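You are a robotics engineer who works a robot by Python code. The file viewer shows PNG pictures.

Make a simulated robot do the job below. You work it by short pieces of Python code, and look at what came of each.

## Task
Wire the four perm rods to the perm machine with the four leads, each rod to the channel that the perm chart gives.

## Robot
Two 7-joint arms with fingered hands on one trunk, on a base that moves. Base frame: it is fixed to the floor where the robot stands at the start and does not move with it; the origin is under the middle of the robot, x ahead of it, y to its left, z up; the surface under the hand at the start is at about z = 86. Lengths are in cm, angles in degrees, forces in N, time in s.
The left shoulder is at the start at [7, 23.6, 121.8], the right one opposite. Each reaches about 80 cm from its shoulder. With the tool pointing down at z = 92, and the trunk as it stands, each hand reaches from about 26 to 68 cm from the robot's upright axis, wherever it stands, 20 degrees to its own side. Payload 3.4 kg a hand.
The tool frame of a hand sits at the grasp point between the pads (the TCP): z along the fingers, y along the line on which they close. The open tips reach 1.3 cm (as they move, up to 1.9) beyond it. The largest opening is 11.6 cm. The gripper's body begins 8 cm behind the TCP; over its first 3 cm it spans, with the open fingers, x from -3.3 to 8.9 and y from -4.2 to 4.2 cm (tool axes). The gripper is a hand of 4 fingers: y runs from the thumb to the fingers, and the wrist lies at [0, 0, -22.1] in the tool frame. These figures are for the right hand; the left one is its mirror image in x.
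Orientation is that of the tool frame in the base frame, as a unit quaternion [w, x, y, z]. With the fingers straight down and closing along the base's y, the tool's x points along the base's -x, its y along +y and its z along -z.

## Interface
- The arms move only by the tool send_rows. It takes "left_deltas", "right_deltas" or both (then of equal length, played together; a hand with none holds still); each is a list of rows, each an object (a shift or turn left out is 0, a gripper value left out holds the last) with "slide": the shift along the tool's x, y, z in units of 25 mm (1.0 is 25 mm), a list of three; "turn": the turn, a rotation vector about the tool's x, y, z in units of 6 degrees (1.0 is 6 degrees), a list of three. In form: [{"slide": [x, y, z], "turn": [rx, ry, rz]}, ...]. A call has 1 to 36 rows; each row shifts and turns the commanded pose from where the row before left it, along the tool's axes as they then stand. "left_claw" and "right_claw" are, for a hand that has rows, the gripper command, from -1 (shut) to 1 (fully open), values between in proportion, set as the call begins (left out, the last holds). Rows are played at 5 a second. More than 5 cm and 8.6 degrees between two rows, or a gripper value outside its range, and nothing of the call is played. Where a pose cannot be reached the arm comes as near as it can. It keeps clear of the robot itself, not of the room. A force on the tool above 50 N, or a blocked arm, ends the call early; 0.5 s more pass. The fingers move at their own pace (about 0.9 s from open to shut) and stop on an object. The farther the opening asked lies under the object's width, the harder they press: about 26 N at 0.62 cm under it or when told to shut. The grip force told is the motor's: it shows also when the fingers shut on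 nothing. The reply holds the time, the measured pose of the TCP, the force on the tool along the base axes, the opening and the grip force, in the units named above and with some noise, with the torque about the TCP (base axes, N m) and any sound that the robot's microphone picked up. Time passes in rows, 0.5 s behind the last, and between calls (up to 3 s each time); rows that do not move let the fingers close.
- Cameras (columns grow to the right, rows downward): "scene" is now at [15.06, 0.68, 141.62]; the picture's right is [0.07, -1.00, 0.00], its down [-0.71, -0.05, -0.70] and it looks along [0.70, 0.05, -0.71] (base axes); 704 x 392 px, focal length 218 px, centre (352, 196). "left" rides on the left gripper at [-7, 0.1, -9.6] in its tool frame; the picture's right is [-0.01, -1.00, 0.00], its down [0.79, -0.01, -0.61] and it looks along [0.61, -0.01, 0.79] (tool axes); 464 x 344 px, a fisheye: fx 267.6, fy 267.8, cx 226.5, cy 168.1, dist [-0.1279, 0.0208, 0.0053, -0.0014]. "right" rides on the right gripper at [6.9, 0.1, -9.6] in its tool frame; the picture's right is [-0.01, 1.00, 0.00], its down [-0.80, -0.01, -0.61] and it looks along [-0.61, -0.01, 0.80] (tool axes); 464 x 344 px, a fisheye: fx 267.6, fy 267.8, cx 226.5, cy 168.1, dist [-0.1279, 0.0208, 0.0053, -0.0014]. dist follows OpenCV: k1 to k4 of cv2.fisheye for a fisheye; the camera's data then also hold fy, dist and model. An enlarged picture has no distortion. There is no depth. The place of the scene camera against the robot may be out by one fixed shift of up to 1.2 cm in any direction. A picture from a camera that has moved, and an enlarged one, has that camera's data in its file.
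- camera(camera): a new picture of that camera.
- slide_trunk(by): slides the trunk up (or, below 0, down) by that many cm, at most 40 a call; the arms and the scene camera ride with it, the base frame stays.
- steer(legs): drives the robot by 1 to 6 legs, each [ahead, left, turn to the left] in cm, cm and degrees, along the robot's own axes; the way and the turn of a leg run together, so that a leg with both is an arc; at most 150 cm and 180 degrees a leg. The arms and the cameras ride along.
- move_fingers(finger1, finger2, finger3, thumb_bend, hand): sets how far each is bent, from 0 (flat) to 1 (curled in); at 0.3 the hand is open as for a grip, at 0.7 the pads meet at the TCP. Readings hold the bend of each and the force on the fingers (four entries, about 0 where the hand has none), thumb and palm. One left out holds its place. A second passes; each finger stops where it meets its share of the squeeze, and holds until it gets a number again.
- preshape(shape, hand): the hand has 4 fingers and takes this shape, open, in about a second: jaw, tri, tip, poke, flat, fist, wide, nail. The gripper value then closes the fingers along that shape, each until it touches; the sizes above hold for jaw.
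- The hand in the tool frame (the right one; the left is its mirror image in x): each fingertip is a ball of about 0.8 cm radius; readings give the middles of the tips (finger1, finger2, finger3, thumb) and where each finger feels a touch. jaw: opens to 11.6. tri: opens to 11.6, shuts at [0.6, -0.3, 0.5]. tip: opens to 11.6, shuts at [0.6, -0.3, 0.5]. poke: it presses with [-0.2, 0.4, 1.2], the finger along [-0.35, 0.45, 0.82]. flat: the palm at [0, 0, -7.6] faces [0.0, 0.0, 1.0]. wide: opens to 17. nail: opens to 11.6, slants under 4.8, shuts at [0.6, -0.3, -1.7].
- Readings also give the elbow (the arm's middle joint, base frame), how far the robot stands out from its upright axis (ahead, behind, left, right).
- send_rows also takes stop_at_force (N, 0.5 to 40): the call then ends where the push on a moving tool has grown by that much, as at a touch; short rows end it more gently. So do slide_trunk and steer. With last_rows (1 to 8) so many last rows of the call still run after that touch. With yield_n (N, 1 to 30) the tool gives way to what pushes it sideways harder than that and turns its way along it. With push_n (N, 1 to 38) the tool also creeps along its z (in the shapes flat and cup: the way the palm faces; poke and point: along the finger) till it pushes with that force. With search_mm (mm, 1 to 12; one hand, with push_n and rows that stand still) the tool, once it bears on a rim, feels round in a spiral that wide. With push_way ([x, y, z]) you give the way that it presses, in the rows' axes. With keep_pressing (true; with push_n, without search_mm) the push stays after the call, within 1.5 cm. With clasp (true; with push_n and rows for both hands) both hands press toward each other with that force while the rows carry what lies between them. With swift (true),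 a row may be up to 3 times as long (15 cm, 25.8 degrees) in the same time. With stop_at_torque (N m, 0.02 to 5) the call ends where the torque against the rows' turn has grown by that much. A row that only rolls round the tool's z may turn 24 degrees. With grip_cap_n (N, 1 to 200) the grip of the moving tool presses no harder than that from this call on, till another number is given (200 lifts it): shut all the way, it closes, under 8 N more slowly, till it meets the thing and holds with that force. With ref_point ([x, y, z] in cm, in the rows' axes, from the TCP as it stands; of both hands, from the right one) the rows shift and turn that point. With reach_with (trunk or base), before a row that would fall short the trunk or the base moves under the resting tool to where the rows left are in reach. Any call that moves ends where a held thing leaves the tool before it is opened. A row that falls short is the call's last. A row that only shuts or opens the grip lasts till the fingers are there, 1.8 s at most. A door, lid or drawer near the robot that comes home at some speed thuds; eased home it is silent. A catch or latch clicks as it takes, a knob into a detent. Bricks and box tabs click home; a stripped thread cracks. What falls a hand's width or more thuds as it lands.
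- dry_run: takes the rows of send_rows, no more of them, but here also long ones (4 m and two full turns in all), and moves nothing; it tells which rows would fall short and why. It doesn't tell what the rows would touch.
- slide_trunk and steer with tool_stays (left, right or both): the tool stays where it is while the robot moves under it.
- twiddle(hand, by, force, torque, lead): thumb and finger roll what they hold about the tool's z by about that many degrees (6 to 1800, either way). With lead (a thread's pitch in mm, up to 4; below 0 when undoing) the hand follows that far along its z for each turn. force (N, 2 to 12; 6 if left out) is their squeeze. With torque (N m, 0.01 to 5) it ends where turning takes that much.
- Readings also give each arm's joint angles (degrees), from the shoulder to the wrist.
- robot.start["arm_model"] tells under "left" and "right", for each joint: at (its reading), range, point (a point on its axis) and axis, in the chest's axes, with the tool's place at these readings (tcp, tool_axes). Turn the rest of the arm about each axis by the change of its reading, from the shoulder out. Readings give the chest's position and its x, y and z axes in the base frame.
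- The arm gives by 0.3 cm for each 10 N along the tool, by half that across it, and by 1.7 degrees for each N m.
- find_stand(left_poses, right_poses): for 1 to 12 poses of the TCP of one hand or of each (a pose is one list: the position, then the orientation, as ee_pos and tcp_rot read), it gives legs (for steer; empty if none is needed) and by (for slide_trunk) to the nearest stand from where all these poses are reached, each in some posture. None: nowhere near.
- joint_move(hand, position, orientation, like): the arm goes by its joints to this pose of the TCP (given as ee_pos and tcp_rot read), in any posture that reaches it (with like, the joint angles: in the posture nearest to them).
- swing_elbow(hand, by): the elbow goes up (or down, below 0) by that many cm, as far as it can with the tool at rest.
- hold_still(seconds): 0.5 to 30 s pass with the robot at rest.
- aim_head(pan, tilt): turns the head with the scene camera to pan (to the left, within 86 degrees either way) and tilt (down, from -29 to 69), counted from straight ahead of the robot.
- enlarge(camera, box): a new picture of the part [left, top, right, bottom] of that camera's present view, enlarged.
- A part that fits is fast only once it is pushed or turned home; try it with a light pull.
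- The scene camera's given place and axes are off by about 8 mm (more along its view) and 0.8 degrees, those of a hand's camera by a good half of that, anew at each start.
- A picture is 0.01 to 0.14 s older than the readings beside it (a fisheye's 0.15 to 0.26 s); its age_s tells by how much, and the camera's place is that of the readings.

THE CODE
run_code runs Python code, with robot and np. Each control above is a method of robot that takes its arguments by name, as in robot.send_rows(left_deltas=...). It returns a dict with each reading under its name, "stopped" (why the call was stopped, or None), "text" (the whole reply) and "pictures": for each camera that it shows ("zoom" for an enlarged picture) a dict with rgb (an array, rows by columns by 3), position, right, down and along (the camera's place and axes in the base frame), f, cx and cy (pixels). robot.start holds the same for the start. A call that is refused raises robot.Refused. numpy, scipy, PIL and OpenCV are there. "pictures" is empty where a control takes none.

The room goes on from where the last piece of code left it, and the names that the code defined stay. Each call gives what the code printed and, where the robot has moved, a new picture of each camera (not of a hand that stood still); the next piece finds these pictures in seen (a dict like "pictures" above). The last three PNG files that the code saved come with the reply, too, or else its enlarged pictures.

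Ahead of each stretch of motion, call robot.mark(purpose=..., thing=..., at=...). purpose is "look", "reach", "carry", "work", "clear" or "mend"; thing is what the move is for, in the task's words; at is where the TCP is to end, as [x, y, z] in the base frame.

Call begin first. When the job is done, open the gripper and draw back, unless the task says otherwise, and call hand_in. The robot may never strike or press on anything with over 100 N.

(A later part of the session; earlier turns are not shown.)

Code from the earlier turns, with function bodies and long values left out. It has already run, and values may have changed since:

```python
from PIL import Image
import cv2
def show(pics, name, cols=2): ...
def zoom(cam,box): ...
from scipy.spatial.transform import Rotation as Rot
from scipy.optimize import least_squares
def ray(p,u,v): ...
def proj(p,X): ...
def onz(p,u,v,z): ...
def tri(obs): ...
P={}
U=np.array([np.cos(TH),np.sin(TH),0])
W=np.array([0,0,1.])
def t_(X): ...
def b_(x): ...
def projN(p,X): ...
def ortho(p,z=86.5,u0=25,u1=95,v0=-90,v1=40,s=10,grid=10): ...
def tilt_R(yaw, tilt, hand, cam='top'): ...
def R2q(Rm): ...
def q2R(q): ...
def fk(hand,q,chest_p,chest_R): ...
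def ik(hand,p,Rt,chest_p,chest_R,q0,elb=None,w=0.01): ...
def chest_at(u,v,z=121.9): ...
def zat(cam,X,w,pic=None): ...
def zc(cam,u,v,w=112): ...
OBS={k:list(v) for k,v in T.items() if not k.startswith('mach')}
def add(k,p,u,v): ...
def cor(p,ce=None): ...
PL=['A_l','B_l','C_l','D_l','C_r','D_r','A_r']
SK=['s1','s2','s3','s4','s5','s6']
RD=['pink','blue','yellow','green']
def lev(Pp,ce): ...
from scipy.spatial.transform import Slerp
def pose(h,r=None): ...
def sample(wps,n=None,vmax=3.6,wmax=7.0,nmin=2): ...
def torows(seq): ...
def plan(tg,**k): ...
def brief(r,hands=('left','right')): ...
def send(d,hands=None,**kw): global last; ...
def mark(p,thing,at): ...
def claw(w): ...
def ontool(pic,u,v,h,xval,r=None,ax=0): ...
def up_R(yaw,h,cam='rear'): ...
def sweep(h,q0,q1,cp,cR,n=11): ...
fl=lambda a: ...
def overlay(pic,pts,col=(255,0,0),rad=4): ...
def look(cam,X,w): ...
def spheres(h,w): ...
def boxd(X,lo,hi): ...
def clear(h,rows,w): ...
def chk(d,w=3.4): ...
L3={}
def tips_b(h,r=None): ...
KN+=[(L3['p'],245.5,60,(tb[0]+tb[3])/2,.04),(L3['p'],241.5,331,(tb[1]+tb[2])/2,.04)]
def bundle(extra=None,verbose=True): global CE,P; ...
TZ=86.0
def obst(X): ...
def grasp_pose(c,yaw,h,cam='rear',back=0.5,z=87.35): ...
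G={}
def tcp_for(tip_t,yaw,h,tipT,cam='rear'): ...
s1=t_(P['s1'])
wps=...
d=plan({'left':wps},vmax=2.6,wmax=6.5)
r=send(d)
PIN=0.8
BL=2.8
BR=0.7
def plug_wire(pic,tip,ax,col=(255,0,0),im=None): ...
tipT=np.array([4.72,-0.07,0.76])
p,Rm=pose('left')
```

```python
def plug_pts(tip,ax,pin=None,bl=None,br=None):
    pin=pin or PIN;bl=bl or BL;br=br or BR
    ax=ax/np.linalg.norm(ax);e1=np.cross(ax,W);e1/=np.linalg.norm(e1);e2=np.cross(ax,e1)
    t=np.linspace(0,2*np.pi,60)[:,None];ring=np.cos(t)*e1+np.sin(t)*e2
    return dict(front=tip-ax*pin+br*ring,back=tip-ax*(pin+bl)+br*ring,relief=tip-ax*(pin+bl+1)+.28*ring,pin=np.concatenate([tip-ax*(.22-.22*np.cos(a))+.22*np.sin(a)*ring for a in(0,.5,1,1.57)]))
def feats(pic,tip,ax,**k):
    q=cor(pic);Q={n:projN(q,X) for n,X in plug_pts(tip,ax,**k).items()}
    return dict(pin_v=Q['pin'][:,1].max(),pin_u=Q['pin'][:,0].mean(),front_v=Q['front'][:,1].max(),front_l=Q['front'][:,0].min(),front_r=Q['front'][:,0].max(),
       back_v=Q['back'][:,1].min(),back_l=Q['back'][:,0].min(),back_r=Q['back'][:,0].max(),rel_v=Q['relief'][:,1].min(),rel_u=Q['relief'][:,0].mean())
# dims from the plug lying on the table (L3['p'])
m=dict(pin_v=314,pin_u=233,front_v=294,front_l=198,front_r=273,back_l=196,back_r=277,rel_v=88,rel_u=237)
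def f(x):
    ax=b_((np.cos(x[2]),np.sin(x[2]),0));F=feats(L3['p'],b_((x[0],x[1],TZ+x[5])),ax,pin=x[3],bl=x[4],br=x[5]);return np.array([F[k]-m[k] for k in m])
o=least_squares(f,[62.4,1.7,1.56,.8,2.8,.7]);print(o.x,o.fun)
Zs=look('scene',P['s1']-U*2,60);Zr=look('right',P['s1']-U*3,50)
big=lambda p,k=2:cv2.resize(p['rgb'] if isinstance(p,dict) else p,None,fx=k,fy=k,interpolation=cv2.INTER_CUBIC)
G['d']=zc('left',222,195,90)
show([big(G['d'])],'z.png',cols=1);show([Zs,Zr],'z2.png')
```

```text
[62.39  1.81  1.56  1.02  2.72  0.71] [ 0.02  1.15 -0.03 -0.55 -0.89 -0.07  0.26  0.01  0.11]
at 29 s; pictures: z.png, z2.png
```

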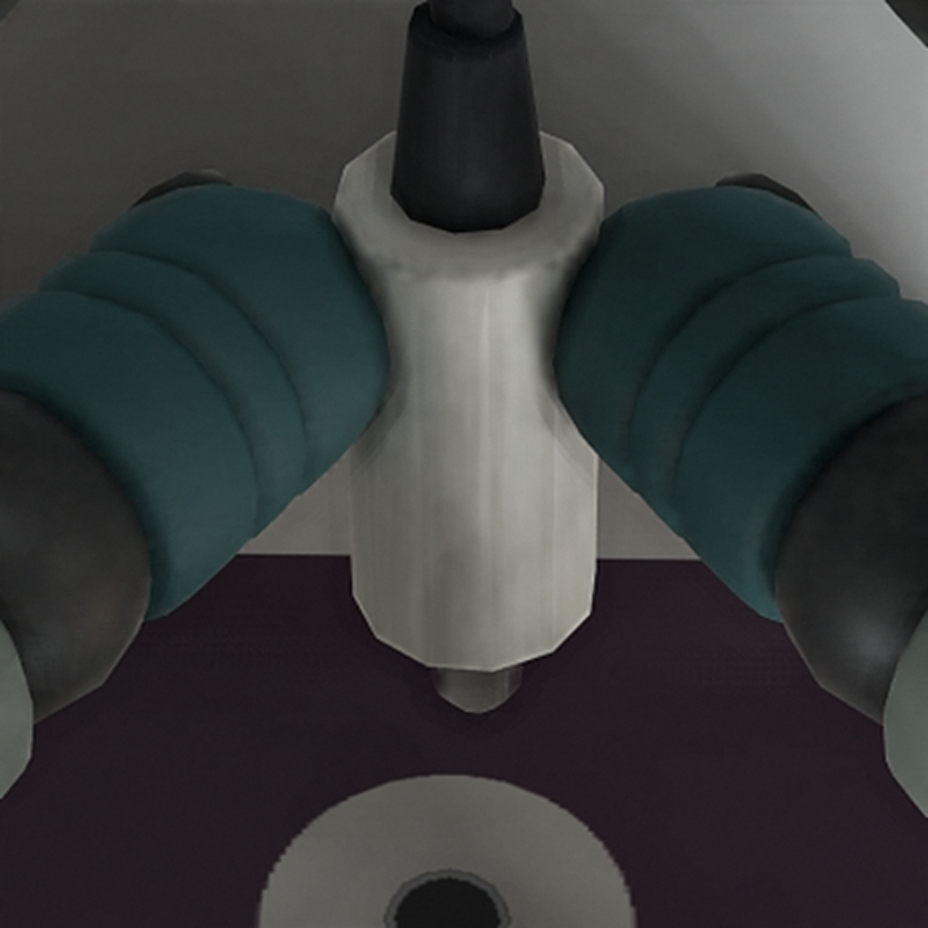

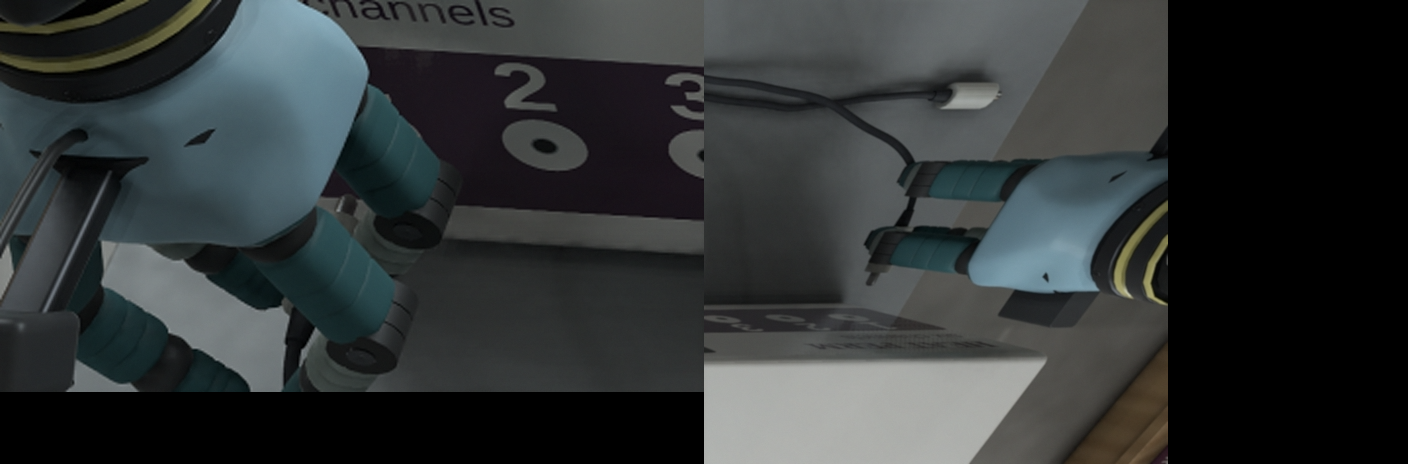

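```python
add('s1',G['c'],228,339.5);add('s2',Zs,545,146);add('s1',Zr,848-704,317);add('s2',Zr,784-704,319)
for k in ('B_l',): OBS[k+'_old']=OBS.pop(k)
PL=[k if k!='B_l' else 'B_l_old' for k in PL]
bundle(lev,verbose=False);print({k:t_(P[k]) for k in SK+RD})
X,e=tri([(cor(Zs),349,197),(cor(Zr),166,286),(cor(G['d']),239,350)]);p,Rm=pose('left');print('tip',t_(X),e,'tool',Rm.T@(X-p))
def fitplug(pic,m,h,sgn=1,pin=None,bl=None,zc_=0.74,zsig=0.05,r=None):
    p,Rm=pose(h,r)
    def mk(x):
        ax=np.array([sgn*np.cos(x[3])*np.cos(x[4]),np.sin(x[4]),-np.sin(x[3])]);return x[:3],ax
    def f(x):
        tp,ax=mk(x);F=feats(pic,p+Rm@tp,Rm@ax,pin=pin,bl=bl)
        zc0=tp[2]-ax[2]*(tp[0]-1.9*sgn)/ax[0]
        return np.array([(F[k]-m[k])/1.2 for k in m]+[(zc0-zc_)/zsig])
    o=least_squares(f,[4.8*sgn,0,.75,0,0]);tp,ax=mk(o.x)
    print('tipT',tp,'pitch up %.1f yaw %.1f'%(np.degrees(o.x[3]),np.degrees(o.x[4])),'res',o.fun.round(1),'tip',t_(p+Rm@tp),'axis',t_(Rm@ax));return tp,ax
md=dict(pin_v=713/2,pin_u=478/2,front_v=672/2,front_l=351/2,front_r=597/2,back_l=333/2,back_r=605/2,back_v=124/2)
mb=dict(pin_v=424,pin_u=240,front_v=411,front_l=192,front_r=278,back_l=188,back_r=280,rel_v=187,rel_u=235)
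mc=dict(pin_v=271,pin_u=238,front_v=257,front_l=197,front_r=278,back_l=191,back_r=280,rel_v=36,rel_u=235)
BR=0.71
for pin,bl in((1.0,2.72),(.9,2.8)):
    fitplug(G['d'],md,'left',pin=pin,bl=bl);fitplug(G['c'],mc,'left',pin=pin,bl=bl)
```

```text
{'scene': array([-0.21,  0.04, -0.  , -0.31, -0.09, -0.31]), 'left': array([ 0.19,  0.1 , -0.26, -0.05,  0.17, -0.16]), 'right': array([-0.  ,  0.  ,  0.39,  0.12,  0.47,  0.24])} [0.27 0.23 0.17 0.18 0.21 0.13 0.05 0.05 0.16 0.17 0.16 0.14 0.17 0.2  0.22 0.2  0.18 0.14]
known [0.03 0.  ]
{'s1': array([71.83, 22.11, 91.65]), 's2': array([71.69, 17.18, 91.65]), 's3': array([71.6 , 12.39, 91.65]), 's4': array([71.61,  7.58, 91.65]), 's5': array([71.59,  2.8 , 91.66]), 's6': array([71.57, -1.96, 91.65]), 'pink': array([ 71.56, -17.5 ,  91.59]), 'blue': array([ 71.58, -24.07,  91.59]), 'yellow': array([ 71.55, -30.57,  91.59]), 'green': array([ 71.54, -37.06,  91.59])}
tip [69.79 22.27 91.55] [0.13 0.03 0.1 ] tool [ 5.12 -0.05  0.79]
tipT [ 5.22 -0.09  0.75] pitch up 0.7 yaw -0.9 res [-0.4 -0.6  0.7  0.1  0.7 -1.2  1.  -0.2  1. ] tip [69.88 22.31 91.59] axis [1.   0.01 0.01]
tipT [ 5.15 -0.09  0.65] pitch up 1.9 yaw -0.9 res [-0.  -0.1  0.  -0.3  0.3 -0.7  1.1  0.1 -0.3  0.4] tip [69.81 22.32 91.69] axis [1.   0.01 0.03]
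tipT [ 5.21 -0.09  0.77] pitch up 1.2 yaw -0.9 res [-1.9 -0.7  3.5  0.4  0.5 -1.   0.8 -1.4  2.1] tip [69.88 22.31 91.57] axis [1.   0.01 0.02]
tipT [ 5.13 -0.09  0.68] pitch up 1.9 yaw -0.9 res [-1.4 -0.1  2.1 -0.1  0.1 -0.7  1.1 -0.5 -0.3  0.9] tip [69.79 22.32 91.67] axis [1.   0.01 0.03]
at 29 s; pictures: none, as the robot has not moved
```

```python
def onu(pic,u,v,uval):
    o,d=ray(cor(pic),u,v);o=t_(o);d=t_(d);return o+d*(uval-o[0])/d[0]
print(onu(G['c'],228,339.5,71.65),onu(G['c'],228,339.5,71.8))
def shifts(h,lst):
    Rm=pose(h)[1];return [{'slide':fl(Rm.T@b_(x)/2.5)} for x in lst]
rows=shifts('left',[(.3,-.1,.02),(.45,-.09,.02),(.4,0,0)]+[(.25,0,0)]*8)
mark('work','plug of the first lead into channel 1',pose('left')[0]+U*2.85)
r=send({'left_deltas':rows},stop_at_force=6)
G['e']=zc('left',222,205,130);show([G['e']],'z.png',cols=1)
```

```text
[71.65 22.14 91.88] [71.8  22.13 91.77]
t 31.1 stopped stopped in row 10 (left hand): the held thing left the tool; the commanded pose is now the measured one
left tcp [67.17 21.97 92.46] z [-0.  0. -1.] y [-0. -1. -0.] F [-0.35 -0.09 -0.1 ] T [-0.03  0.02  0.  ] w 0.91 grip 0.0
   tips [[-1.94, 1.26, 0.55], [1.89, 0.58, 0.2], [1.9, -0.49, 0.3], [-1.86, -1.2, 0.48]] ff [0.0, 0.1, 0.0, 0.0, 0.0, 0.0] bend [0.67, 0.72, 0.71, 0.68]
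   q [79.3, 48.0, -104.2, 77.6, 87.2, -66.9, -58.7] elbow [ 41.53  34.09 126.58]
  | left joints allow a turn about the tool's z of: [110.0, -230.0]
  | chest position: [16.78, -2.62, 131.32]
  | stops so far: 1, the hardest at 54 N
  | stopped in row 10 (left hand): the held thing left the tool; the commanded pose is now the measured one
at 31 s; pictures: scene, left, z.png
```

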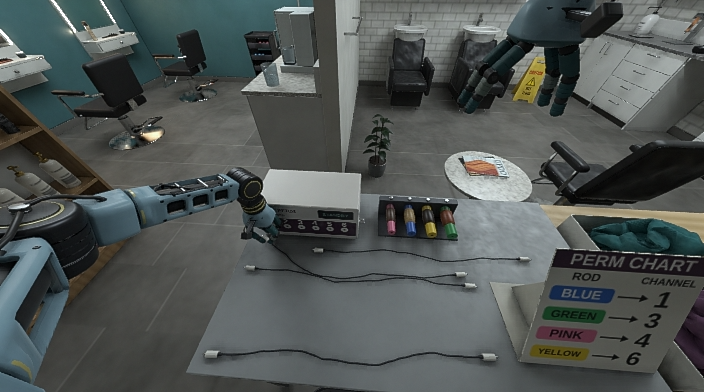

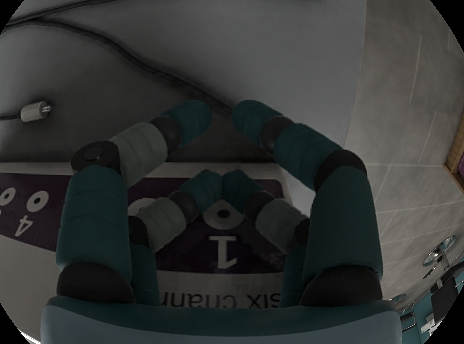

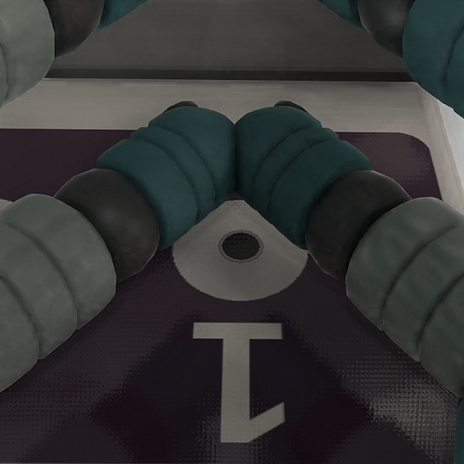

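```python
add('s1',G['e'],241,246.5)
X,e=tri([(cor(G['e']),241,246.5),(cor(G['c']),228,339.5)]);print('hole by the hand camera alone',t_(X),e,onu(G['e'],241,246.5,71.65))
Zs=look('scene',b_((66,22,88)),80);Zr=look('right',b_((66,22,88)),50);Zl=zc('left',270,140,170)
show([Zs,Zr,Zl],'z.png')
```

```text
hole by the hand camera alone [69.63 22.1  93.39] [0.06 0.06] [71.65 22.05 91.5 ]
at 31 s; pictures: z.png
```

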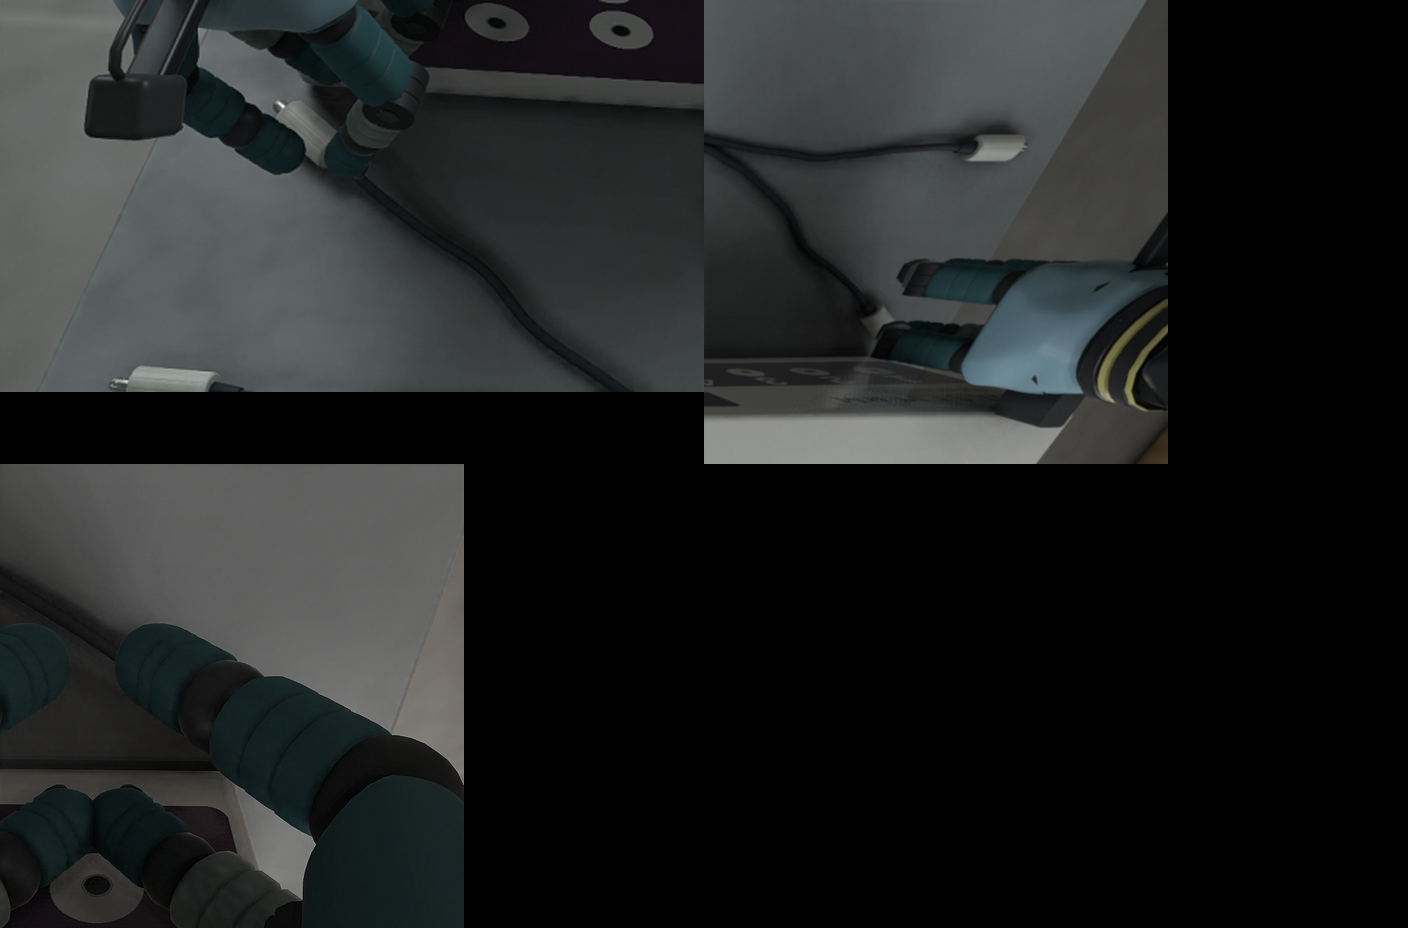

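```python
PZ=86.72
a=t_(onz(cor(Zs),274,103,PZ));b=t_(onz(cor(Zs),362,178,PZ));print(a,b,np.linalg.norm(a-b),np.degrees(np.arctan2(*(a-b)[1::-1])))
c=a+(b-a)/np.linalg.norm(b-a)*2.35;print(c)
g,Rg=grasp_pose(c,25,'left',back=0.3,z=90.5);print(t_(g))
mark('mend','fallen plug of the first lead',g)
r=robot.preshape(shape='nail',hand='left');last=r;brief(r,['left'])
d=plan({'left':[(g,Rg)]},vmax=1.5,wmax=5);chk(d,5)
```

```text
[70.72 26.93 86.72] [67.6  22.33 86.72] 5.5534419388878185 55.87021573562858
[69.4  24.98 86.72]
[67.39 24.04 90.5 ]
t 32.0 stopped None
left tcp [67.15 21.97 92.44] z [-0.  0. -1.] y [-0. -1. -0.] F [0.23 0.66 0.6 ] T [-0.02  0.02  0.01] w 11.58 grip 0.1
   tips [[-1.92, 6.41, 0.66], [1.89, 6.32, 0.55], [2.0, -6.42, 0.58], [-1.85, -6.48, 0.48]] ff [0.1, 0.0, 0.0, 0.0, 0.0, 0.0] bend [0.31, 0.32, 0.32, 0.3]
   q [79.3, 48.0, -104.2, 77.6, 87.2, -66.9, -58.7] elbow [ 41.53  34.09 126.58]
  | chest position: [16.79, -2.62, 131.32]
  | stops so far: 1, the hardest at 54 N
left 8 rows; clearance {'machine': (-1.0, 'knuckle', 7), 'table': (3.2, 'tip', 7)}
every row is in reach
at 32 s; pictures: scene, left
```

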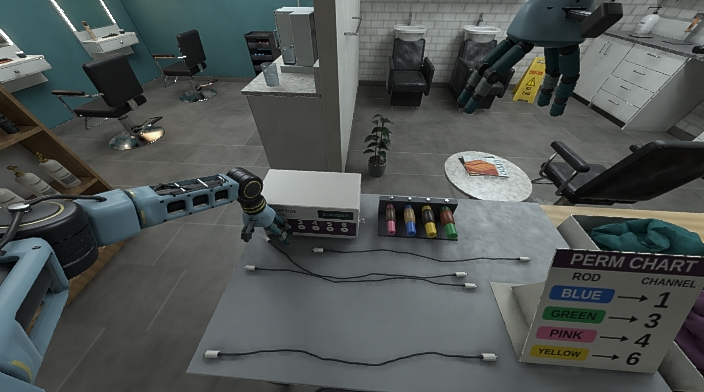

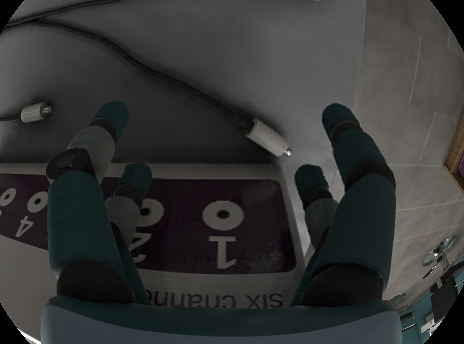

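```python
Zb=look('scene',b_((60.5,-38,86.7)),70);Zm=look('scene',b_((62,-12,86.7)),330)
show([Zb],'z.png',cols=1)
Image.fromarray(ortho(cor(Zm),z=86.4,u0=48,u1=76,v0=-66,v1=32,s=14,grid=5)).save('z2.png')
```

```text
at 32 s; pictures: z.png, z2.png
```

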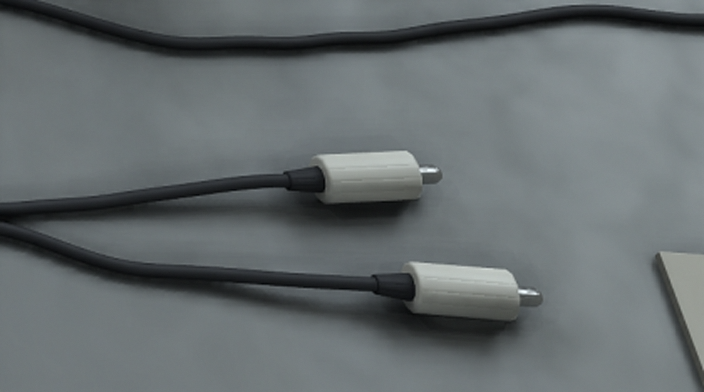

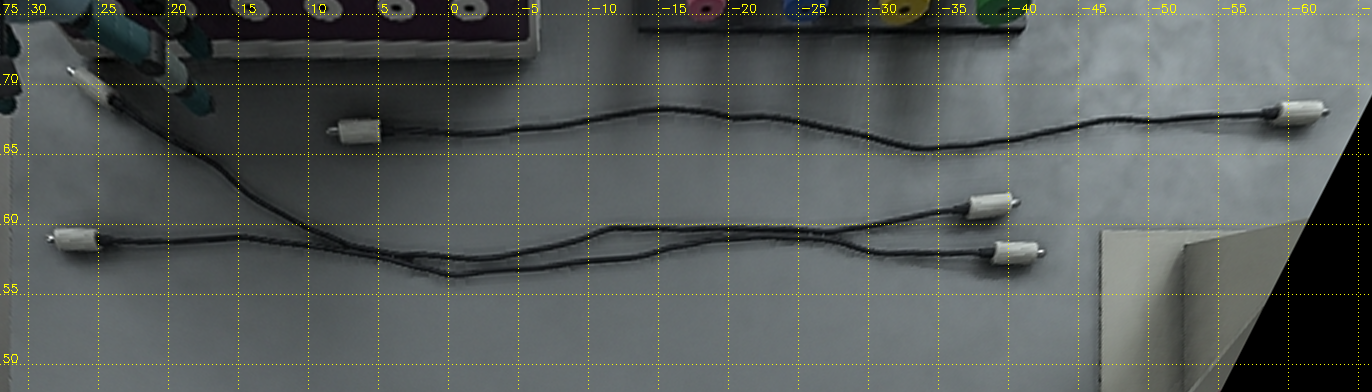

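```python
def plug_on_table(pic,tip,rel):
    a=t_(onz(cor(pic),*tip,PZ));b=t_(onz(cor(pic),*rel,PZ));ax=(a-b)/np.linalg.norm(a-b)
    c=(a+b)/2+ax*0.0;yaw=np.degrees(np.arctan2(ax[1],ax[0]));print('plug centre',c,'yaw %.1f'%yaw,'len %.2f'%np.linalg.norm(a-b));return c,yaw
c,yaw=plug_on_table(Zb,(443,174),(285,181));plug_on_table(Zb,(543,298),(373,284))
g,Rg=grasp_pose(c,yaw,'right',cam='front',back=0.1,z=94)
p0,R0=pose('right')
mid=Slerp([0,1],Rot.from_matrix([R0,Rg]))(0.6).as_matrix()
d=plan({'right':[(b_((63,-31,112)),mid),(g,Rg)]},vmax=3.4,wmax=6.5);chk(d,4)
mark('reach','right plug of the first lead',g)
r=robot.preshape(shape='nail',hand='right');last=r
d=plan({'right':[(b_((63,-31,112)),mid),(g,Rg)]},vmax=3.4,wmax=6.5);d['right_deltas']+=[{}]*2
r=send(d,right_claw=claw(2.7))
def armclear(h,r=None):
    r=r or last;p,Rm=pose(h,r);wr=p-Rm[:,2]*22.1;el=np.array(r[h+'_elbow']);X=np.array([t_(wr+(el-wr)*s) for s in np.linspace(0,1,30)])
    print('forearm axis to chart %.1f'%obst(X)['chart'].min())
armclear('right')
```

```text
plug centre [ 61.06 -38.4   86.72] yaw -83.4 len 4.89
plug centre [ 57.74 -40.18  86.72] yaw -90.8 len 4.85
right 19 rows; clearance {'rods': (5.3, 'knuckle', 18), 'chart': (5.9, 'camera', 14), 'table': (6.7, 'tip', 18)}
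every row is in reach
t 37.8 stopped None
right tcp [ 60.69 -36.54  94.07] z [ 0. -0. -1.] y [-0.99 -0.12 -0.  ] F [ 0.37 -0.45  0.1 ] T [-0.03 -0.03 -0.01] w 2.68 grip 0.0
   tips [[1.88, 2.03, -1.77], [-1.87, 2.11, -1.75], [-1.89, -2.08, -1.81], [1.9, -2.09, -1.69]] ff [0.1, 0.2, 0.0, 0.0, 0.1, 0.1] bend [0.65, 0.65, 0.65, 0.48]
   q [87.3, 56.5, -113.7, 98.6, -96.2, 64.5, 37.1] elbow [ 38.55 -52.93 129.64]
  | left_mean force: [-0.04, 0.03, 0.14]
  | right_mean force: [0.12, 0.16, 0.03]
  | right joints allow a turn about the tool's z of: [130.0, -200.0]
  | chest position: [16.67, -2.78, 131.51]
  | stops so far: 1, the hardest at 54 N
forearm axis to chart 9.3
at 38 s; pictures: scene, right
```

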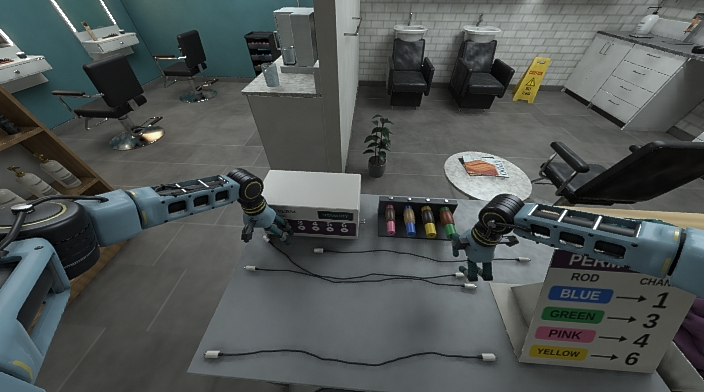

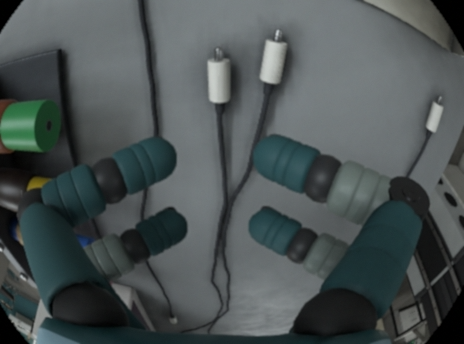

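```python
R2={'f':zc('right',215,150,170),'k1':zc('right',340,190,170),'k2':zc('right',90,190,170),'p':zc('right',240,80,120)}
show([overlay(R2[k],list(tips_b('right'))+[P['green'],P['yellow']]) for k in('f','p','k2','k1')],'z.png')
Zh=look('scene',pose('right')[0]+W*4,100);show([overlay(Zh,tips_b('right'))],'z2.png',cols=1)
Sr=dict(seen['right']);Sr['cam']='right'
for nm,uv in dict(tip1=(273,156),dip1=(322,179),kn1=(410,197),kn1o=(429,205),tipT=(156,158),dipT=(110,178),knT=(40,208),knTo=(18,215)).items(): print(nm,ontool(Sr,*uv,'right',1.9))
```

```text
tip1 [ 1.9   1.49 -2.4 ]
dip1 [ 1.9   2.79 -3.56]
kn1 [ 1.9   5.83 -4.61]
kn1o [ 1.9   6.57 -5.08]
tipT [ 1.9  -2.16 -2.42]
dipT [ 1.9  -3.46 -3.41]
knT [ 1.9 -5.7 -4.9]
knTo [ 1.9  -6.66 -5.34]
at 38 s; pictures: z.png, z2.png
```

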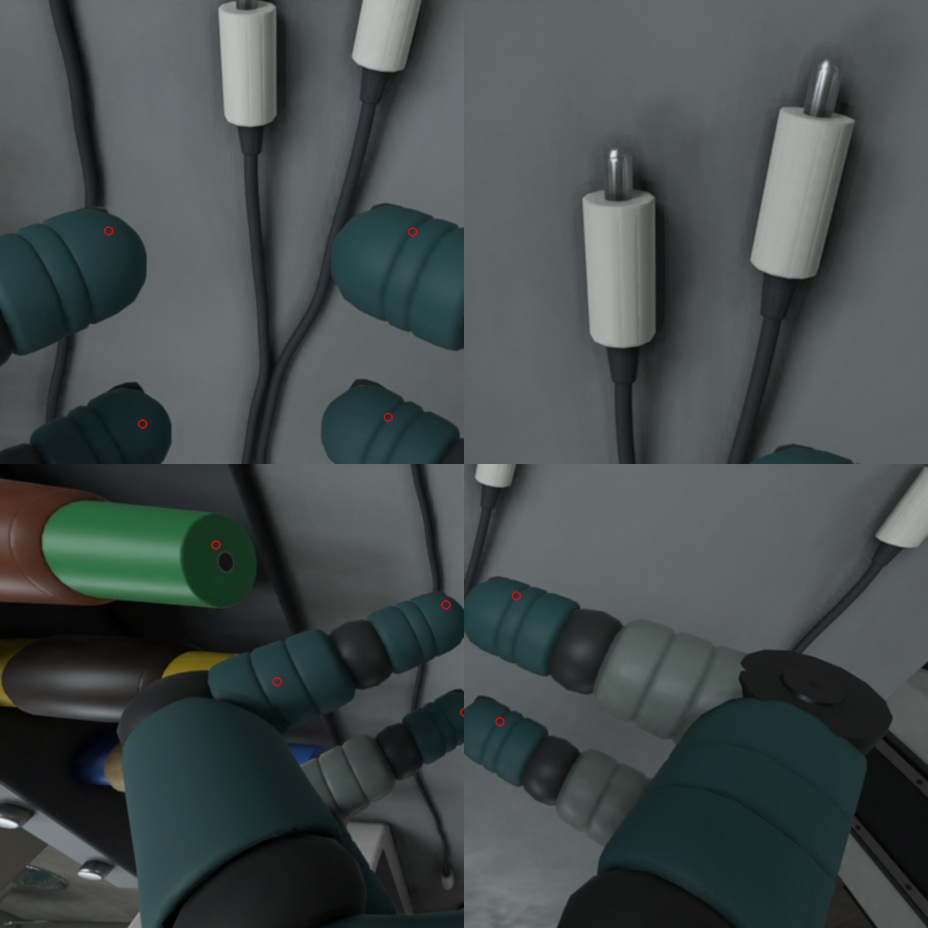

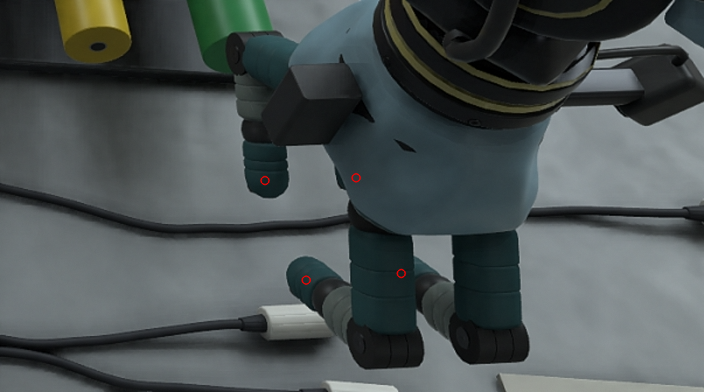

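```python
tb=tips_b('right')
KN+=[(R2['f'],239,264,(tb[0]+tb[3])/2,.05),(R2['f'],246,429,(tb[1]+tb[2])/2,.05)]
add('green',R2['k2'],226,98);add('C_r',R2['p'],339,191);add('C_r',Zb,464,291);add('B_r',R2['p'],155,268);add('B_r',Zb,368,177);add('yellow',Zh,97,46.5);add('D_r',Sr,435,117)
OBS['s1']=[o for o in OBS['s1'] if o[0] is not G['e']]
PL.append('B_r')
def lev(Pp,ce):
    r=[]
    for g in (SK,RD,['bolt_p','bolt_b','bolt_y','bolt_g']):
        z=np.array([Pp[k][2] for k in g]);r.append((z-z.mean())/0.03)
    r.append(np.array([Pp[k][2]-86.75 for k in PL])/0.06)
    for g in (SK,RD):
        X=np.array([t_(Pp[k]) for k in g]);r.append(np.diff(X[:,:2],2,axis=0).ravel()/0.02)
    return np.concatenate(r)
bundle(lev)
c,yaw=plug_on_table(R2['p'],(618-464,148),(625-464,382))
c2,yaw2=plug_on_table(Zb,(443,174),(285,181))
```

```text
A_l [66.27  6.22 86.76] sd [0.05 0.07 0.06] res [0.02 0.06 0.01 0.43 0.05 0.01 0.03 0.05 0.05]
C_l [58.63 26.25 86.74] sd [0.11 0.13 0.06] res [0.02 0.14 0.05 0.02]
D_l [36.67 26.89 86.76] sd [0.1  0.13 0.06] res [0.03 0.04 0.02 0.41]
C_r [ 57.56 -40.05  86.76] sd [0.07 0.08 0.06] res [0.03 0.05 0.06 0.04 0.06]
D_r [ 40.59 -39.31  86.76] sd [0.09 0.09 0.05] res [0.11 0.05 0.21 0.11 0.51 0.09]
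s6 [71.53 -1.95 91.57] sd [0.07 0.07 0.1 ] res [0.04 0.06 0.03 0.38 0.02 0.01 0.04]
s5 [71.58  2.84 91.56] sd [0.06 0.07 0.1 ] res [0.04 0.05 0.04 0.41 0.   0.04]
s4 [71.62  7.64 91.56] sd [0.06 0.07 0.1 ] res [0.01 0.02 0.02 0.41 0.06]
s2 [71.73 17.25 91.55] sd [0.06 0.08 0.1 ] res [0.01 0.09 0.04 0.4  0.06 0.06 0.25]
s1 [71.78 22.05 91.57] sd [0.08 0.09 0.1 ] res [0.01 0.1  0.09 0.39 0.14 0.18]
green [ 71.27 -36.94  91.62] sd [0.11 0.08 0.12] res [0.08 0.11 0.03 0.23 0.04]
yellow [ 71.31 -30.44  91.63] sd [0.09 0.07 0.12] res [0.05 0.11 0.04 0.2  0.05]
blue [ 71.35 -23.94  91.63] sd [0.11 0.07 0.12] res [0.06 0.11 0.03 0.15 0.04]
s3 [71.67 12.44 91.56] sd [0.06 0.07 0.1 ] res [0.04 0.03 0.39 0.05]
pink [ 71.38 -17.44  91.62] sd [0.14 0.09 0.12] res [0.02 0.02 0.11]
A_r [ 67.32 -60.11  86.76] sd [0.23 0.21 0.06] res [0.11 0.22 0.01]
B_l_old [62.34 -0.43 86.73] sd [0.05 0.07 0.06] res [0.03 0.06 0.37 0.08 0.14 0.04]
B_r [ 60.93 -38.22  86.76] sd [0.08 0.09 0.06] res [0.02 0.09]
{'scene': array([-0.31,  0.27,  0.09, -0.21, -0.04, -0.18]), 'left': array([ 0.23,  0.09, -0.2 , -0.03, -0.02, -0.1 ]), 'right': array([ 0.39, -0.42,  0.08, -0.16,  0.09,  0.35])} [0.25 0.22 0.11 0.18 0.19 0.09 0.05 0.05 0.11 0.14 0.14 0.12 0.06 0.07 0.13 0.13 0.11 0.09]
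known [0.03 0.03 0.07 0.15]
plug centre [ 60.87 -38.04  86.72] yaw -83.2 len 4.73
plug centre [ 60.88 -38.2   86.72] yaw -83.6 len 4.87
at 38 s; pictures: none, as the robot has not moved
```

```python
def spheres(h,w,shape='nail'):
    S=[];sx=1 if h=='right' else -1
    for x in(-1.9,1.9):
        for s in(-1,1):
            S+=[(x,s*(w/2+.8),-1.75,.8,'tip'),(x,s*(w*.45+2.3),-3.0,.85,'mid'),(x,s*(5.4+w*.2),-4.4,1.05,'knuckle'),(x,s*4.0,-7.5,1.3,'root'),(x*.75,s*2.4,-10,1.9,'body')]
    S+=[(0,0,-15,4.0,'neck'),(0,0,-22,4,'wrist'),(7*sx,0,-9.8,2.1,'camera'),(-4*sx,0,-14,2.0,'box')]
    return np.array([s[:3] for s in S]),np.array([s[3] for s in S]),[s[4] for s in S]
g,Rg=grasp_pose((60.98,-38.15,0),-83.4,'right',cam='front',back=0.3,z=85.9)
mark('reach','right plug of the first lead',g-W*.7)
d=plan({'right':[(g+W*3,Rg),(g,Rg)]},vmax=1.8);chk(d,2.1)
r=send(d,right_claw=claw(2.15));armclear('right')
R2['g']=zc('right',215,150,170);show([R2['g']],'z.png',cols=1)
```

```text
right 7 rows; clearance {'rods': (3.8, 'knuckle', 3), 'chart': (7.1, 'camera', 2), 'table': (0.9, 'tip', 6)}
every row is in reach
t 39.6 stopped None
right tcp [ 60.81 -35.84  85.77] z [-0.  0. -1.] y [-0.99 -0.11  0.  ] F [ 0.03  0.09 -0.2 ] T [-0.01  0.    0.02] w 2.13 grip 0.0
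   tips [[1.92, 1.86, -1.86], [-1.9, 1.85, -1.85], [-1.86, -1.93, -1.76], [1.93, -1.92, -1.63]] ff [0.0, 0.0, 0.1, 0.1, 0.0, 0.0] bend [0.68, 0.68, 0.68, 0.48]
   q [76.7, 48.8, -114.7, 87.2, -98.4, 55.2, 36.2] elbow [ 40.38 -51.17 125.85]
  | right joints allow a turn about the tool's z of: [130.0, -200.0]
  | chest position: [16.67, -2.77, 131.51]
  | stops so far: 1, the hardest at 54 N
forearm axis to chart 6.0
at 40 s; pictures: scene, right, z.png
```

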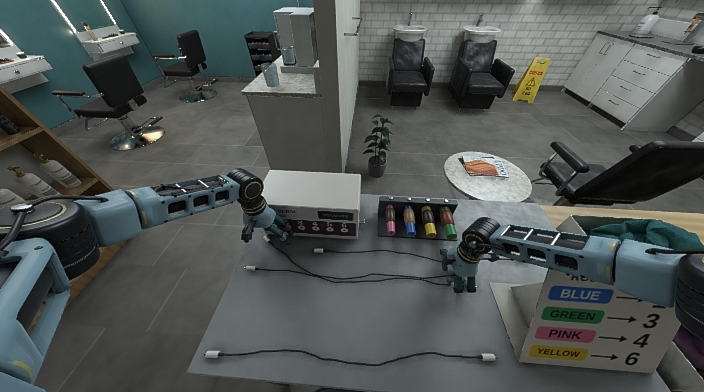

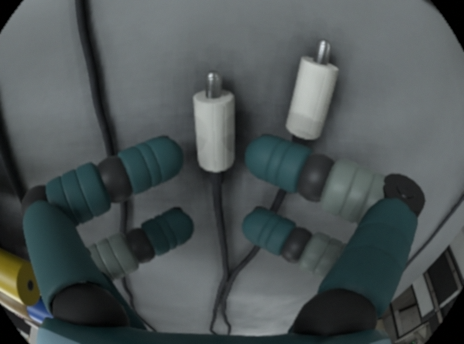

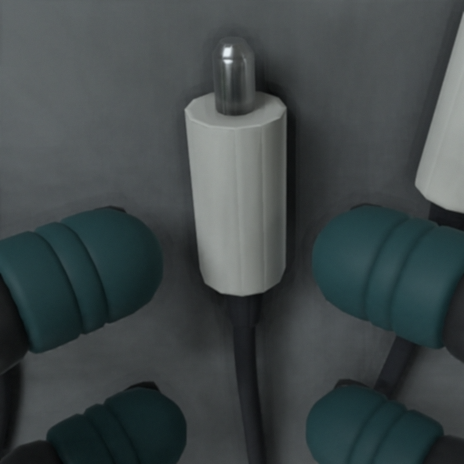

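```python
r=send({'right_deltas':[{}]*4},push_n=3)
r=send({'right_deltas':[{}]*4},push_n=3,right_claw=-1,grip_cap_n=8)
R2['h']=zc('right',215,150,170);show([R2['h']],'z.png',cols=1)
```

```text
t 40.9 stopped None
right tcp [ 60.8  -35.89  85.56] z [-0.  0. -1.] y [-0.99 -0.11  0.  ] F [-0.11 -0.92 -0.4 ] T [-0.02 -0.    0.  ] w 2.13 grip 0.1
   tips [[1.92, 1.86, -1.86], [-1.9, 1.85, -1.85], [-1.86, -1.93, -1.76], [1.93, -1.92, -1.63]] ff [0.0, 0.0, 0.0, 0.0, 0.0, 0.0] bend [0.68, 0.68, 0.68, 0.48]
   q [76.2, 48.5, -114.8, 86.7, -98.5, 54.7, 36.1] elbow [ 40.39 -50.63 125.49]
  | left_mean force: [-0.15, 0.06, -0.02]
  | right_mean force: [0.07, 0.02, -0.41]
  | right joints allow a turn about the tool's z of: [130.0, -200.0]
  | chest position: [16.67, -2.77, 131.51]
  | stops so far: 1, the hardest at 54 N
t 43.4 stopped None
right tcp [ 60.83 -35.93  85.31] z [-0.  0. -1.] y [-0.99 -0.11  0.  ] F [-1.04  0.05  2.9 ] T [-0.04 -0.04 -0.01] w 0.55 grip 8.0
   tips [[1.94, 1.28, -1.83], [-1.88, 0.67, -1.82], [-1.9, -0.66, -1.83], [1.9, -0.99, -1.78]] ff [7.8, 0.1, 0.0, 0.1, 7.2, 0.0] bend [0.73, 0.76, 0.76, 0.48]
   q [76.0, 48.2, -114.8, 86.2, -98.6, 54.6, 36.1] elbow [ 40.9  -50.63 125.41]
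  | left_mean force: [0.14, -0.06, 0.29]
  | right_mean force: [-0.41, -0.67, 3.18]
  | right_touch: [[1.94, 0.69, -1.54], -, -, [1.82, -0.62, -1.69]]
  | right joints allow a turn about the tool's z of: [140.0, -200.0]
  | chest position: [16.67, -2.74, 131.55]
  | stops so far: 1, the hardest at 54 N
at 43 s; pictures: scene, right, z.png
```

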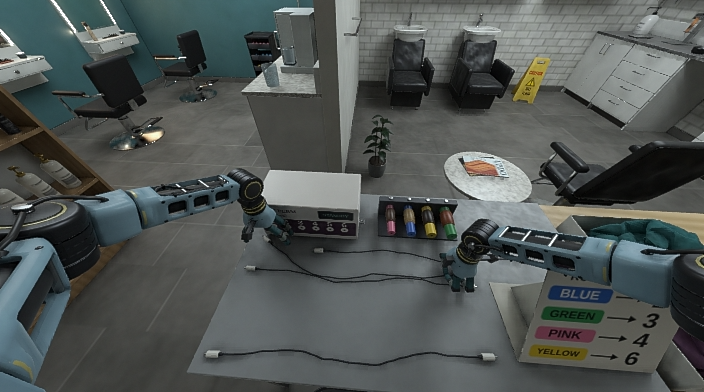

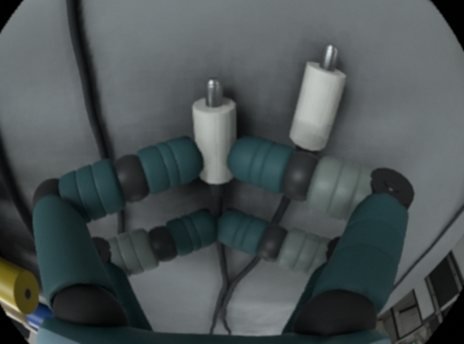

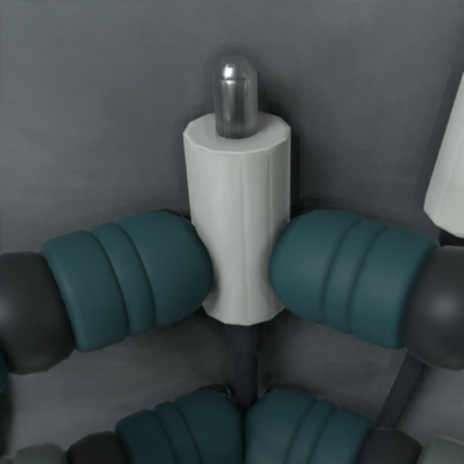

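```python
mark('carry','right plug of the first lead',pose('right')[0]+W*3.5)
r=send({'right_deltas':shifts('right',[(0,0,.8)]*2)})
R2['i']=zc('right',215,150,170)
if r['stopped'] is None:
    r=send({'right_deltas':shifts('right',[(0,0,.6)]*3)+[{}]},right_claw=-1,grip_cap_n=18)
R2['j']=zc('right',215,150,170);show([R2['i'],R2['j']],'z.png')
```

```text
t 44.3 stopped None
right tcp [ 60.71 -35.88  86.75] z [-0.  0. -1.] y [-0.99 -0.11  0.  ] F [ 0.13  0.38 -0.1 ] T [0.01 0.02 0.  ] w 0.53 grip 4.8
   tips [[1.94, 1.28, -1.83], [-1.88, 0.67, -1.82], [-1.9, -0.66, -1.83], [1.84, -1.23, -1.82]] ff [4.7, 0.0, 0.0, 0.1, 4.6, 0.0] bend [0.73, 0.76, 0.76, 0.48]
   q [77.8, 50.0, -114.3, 89.1, -98.6, 56.4, 36.6] elbow [ 40.07 -51.04 126.22]
  | right_touch: [[1.77, 0.71, -1.6], -, -, [1.95, -0.6, -1.63]]
  | right joints allow a turn about the tool's z of: [130.0, -200.0]
  | chest position: [16.78, -2.76, 131.55]
  | stops so far: 1, the hardest at 54 N
t 45.5 stopped stopped in row 4 (right hand): the held thing left the tool; the commanded pose is now the measured one
right tcp [ 60.61 -35.85  88.29] z [-0.  0. -1.] y [-0.99 -0.11  0.  ] F [-0.72  0.36  0.5 ] T [ 0.02 -0.02 -0.02] w 0.01 grip 0.0
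   tips [[1.87, 0.59, -1.58], [-1.87, 0.83, -1.64], [-1.95, -0.88, -1.63], [1.86, -0.6, -1.51]] ff [0.0, 0.1, 0.0, 0.1, 0.0, 0.0] bend [0.76, 0.75, 0.75, 0.56]
   q [79.3, 51.3, -113.7, 91.1, -98.3, 58.3, 36.8] elbow [ 39.98 -51.32 126.84]
  | right joints allow a turn about the tool's z of: [130.0, -210.0]
  | chest position: [16.81, -2.76, 131.55]
  | stops so far: 1, the hardest at 54 N
  | stopped in row 4 (right hand): the held thing left the tool; the commanded pose is now the measured one
at 46 s; pictures: scene, right, z.png
```

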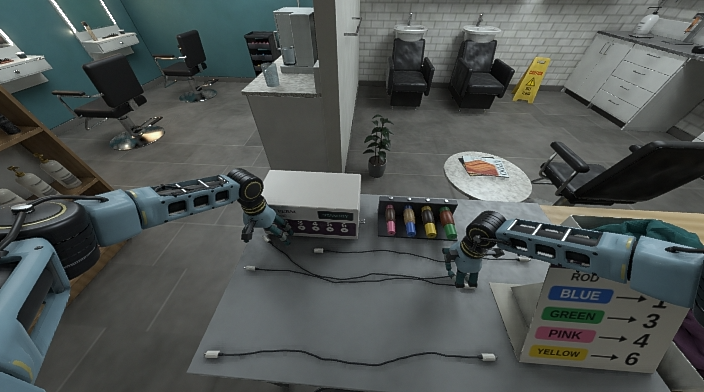

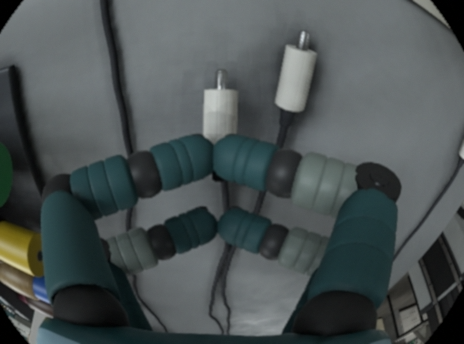

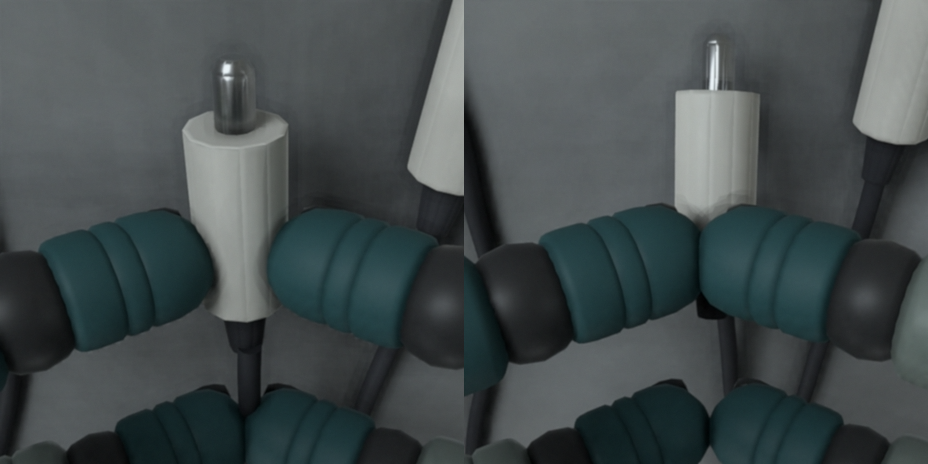

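```python
mark('mend','dropped right plug of the first lead',pose('right')[0])
Zb=look('scene',b_((60.5,-38,88)),70);R2['k']=look('right',b_((61,-38,87)),170)
show([Zb,R2['k']],'z.png')
d={'right_deltas':shifts('right',[(0,0,1.2),(0,0,1.2)])};chk(d,4)
```

```text
right 2 rows; clearance {'rods': (3.6, 'knuckle', 0), 'chart': (7.2, 'camera', 0), 'table': (4.4, 'tip', 0)}
every row is in reach
at 46 s; pictures: scene, z.png
```

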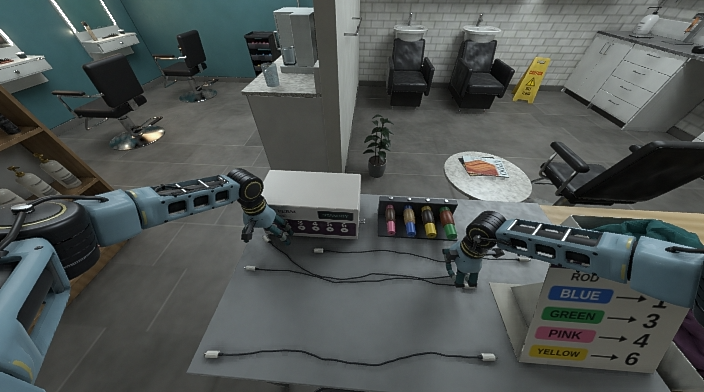

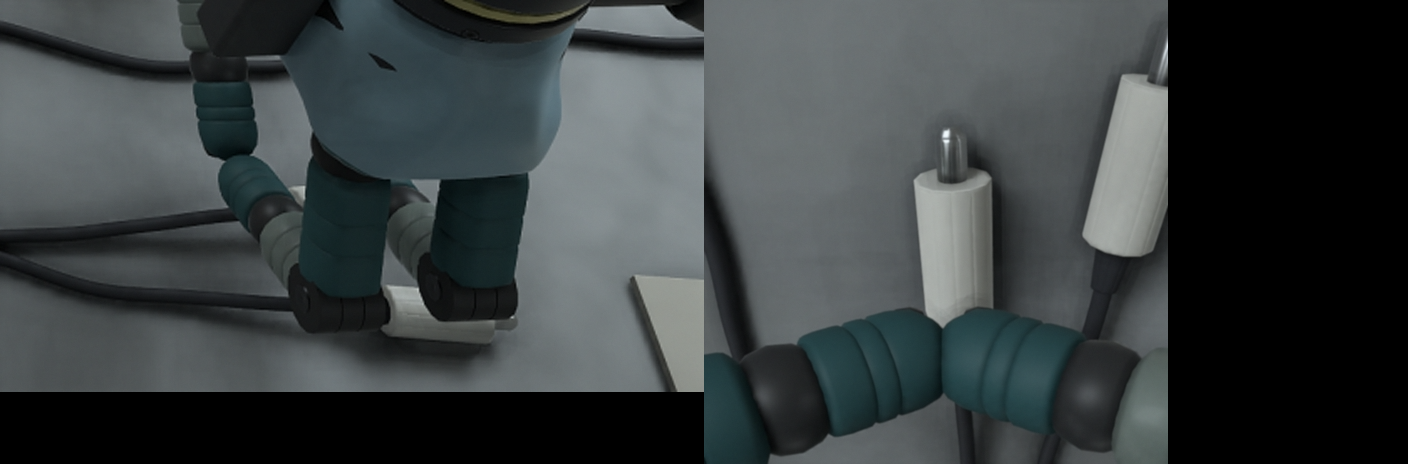

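```python
def onv(pic,u,v,val):
    o,d=ray(cor(pic),u,v);o=t_(o);d=t_(d);return o+d*(val-o[1])/d[1]
Zr0=[o[0] for o in OBS['s1'] if o[0]['cam']=='right'][-1]
for yy in (1.0,2.0):
    print(yy,[ (onv(Zr0,u,v,22.23-yy)-np.array([64.67,22.23,92.36])) for u,v in((309,292),(295,315),(348,327))])
ph=b_((60.69,-36.54,94.07));Rh=up_R(-83.4,'right','front')
def sym(uv1,uv2):
    f=lambda x:np.concatenate([proj(cor(Zh),ph+Rh@np.array([x[0],-x[1],x[2]]))-uv1,proj(cor(Zh),ph+Rh@np.array([x[0],x[1],x[2]]))-uv2])
    o=least_squares(f,[-5,1,-13]);print(o.x,o.fun)
sym((262,122),(298,147));sym((289,65),(335,97))
pk=R2['k']
a=t_(onz(cor(pk),951-704,127,PZ));b=t_(onz(cor(pk),953-704,178,PZ));c=t_(onz(cor(pk),959-704,300,PZ));print(a,b,c)
```

```text
1.0 [array([ 3.7 , -1.  ,  9.38]), array([ 4.94, -1.  ,  9.48]), array([ 4.95, -1.  , 12.5 ])]
2.0 [array([ 3.53, -2.  , 10.24]), array([ 4.75, -2.  , 10.34]), array([ 4.75, -2.  , 13.3 ])]
[-4.64  0.7  -8.65] [ 10.55  -4.65 -10.37   4.57]
[ -4.76   0.88 -12.14] [ 12.82  -6.03 -12.52   5.89]
[ 61.09 -40.38  86.72] [ 60.98 -39.53  86.72] [ 60.65 -37.08  86.72]
at 46 s; pictures: none, as the robot has not moved
```

```python
p,Rm=pose('right');Zx=look('scene',p+Rm@np.array([-3.5,0,-11]),60)
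def boxwire(pic,p,Rm,lo,hi):
    im=pic['rgb'].copy();q=cor(pic);C=np.array([[x,y,z] for x in(lo[0],hi[0]) for y in(lo[1],hi[1]) for z in(lo[2],hi[2])]);Q=projN(q,p+C@Rm.T)
    for i in range(8):
        for j in range(i):
            if bin(i^j).count('1')==1: cv2.line(im,tuple(Q[i].astype(int)),tuple(Q[j].astype(int)),(255,0,0),1)
    return im
pl=b_((64.67,22.23,92.36));Rl=up_R(0,'left')
show([boxwire(Zx,p,Rm,(-5,-1.5,-13),(-3,1.5,-10)),big(boxwire(Zr0,pl,Rl,(3,-1.5,-13),(5,1.5,-10))[200:400,200:464],2.5),Zx,big(Zr0['rgb'][200:400,200:464],2.5)],'z.png')
```

```text
at 48 s; pictures: z.png
```

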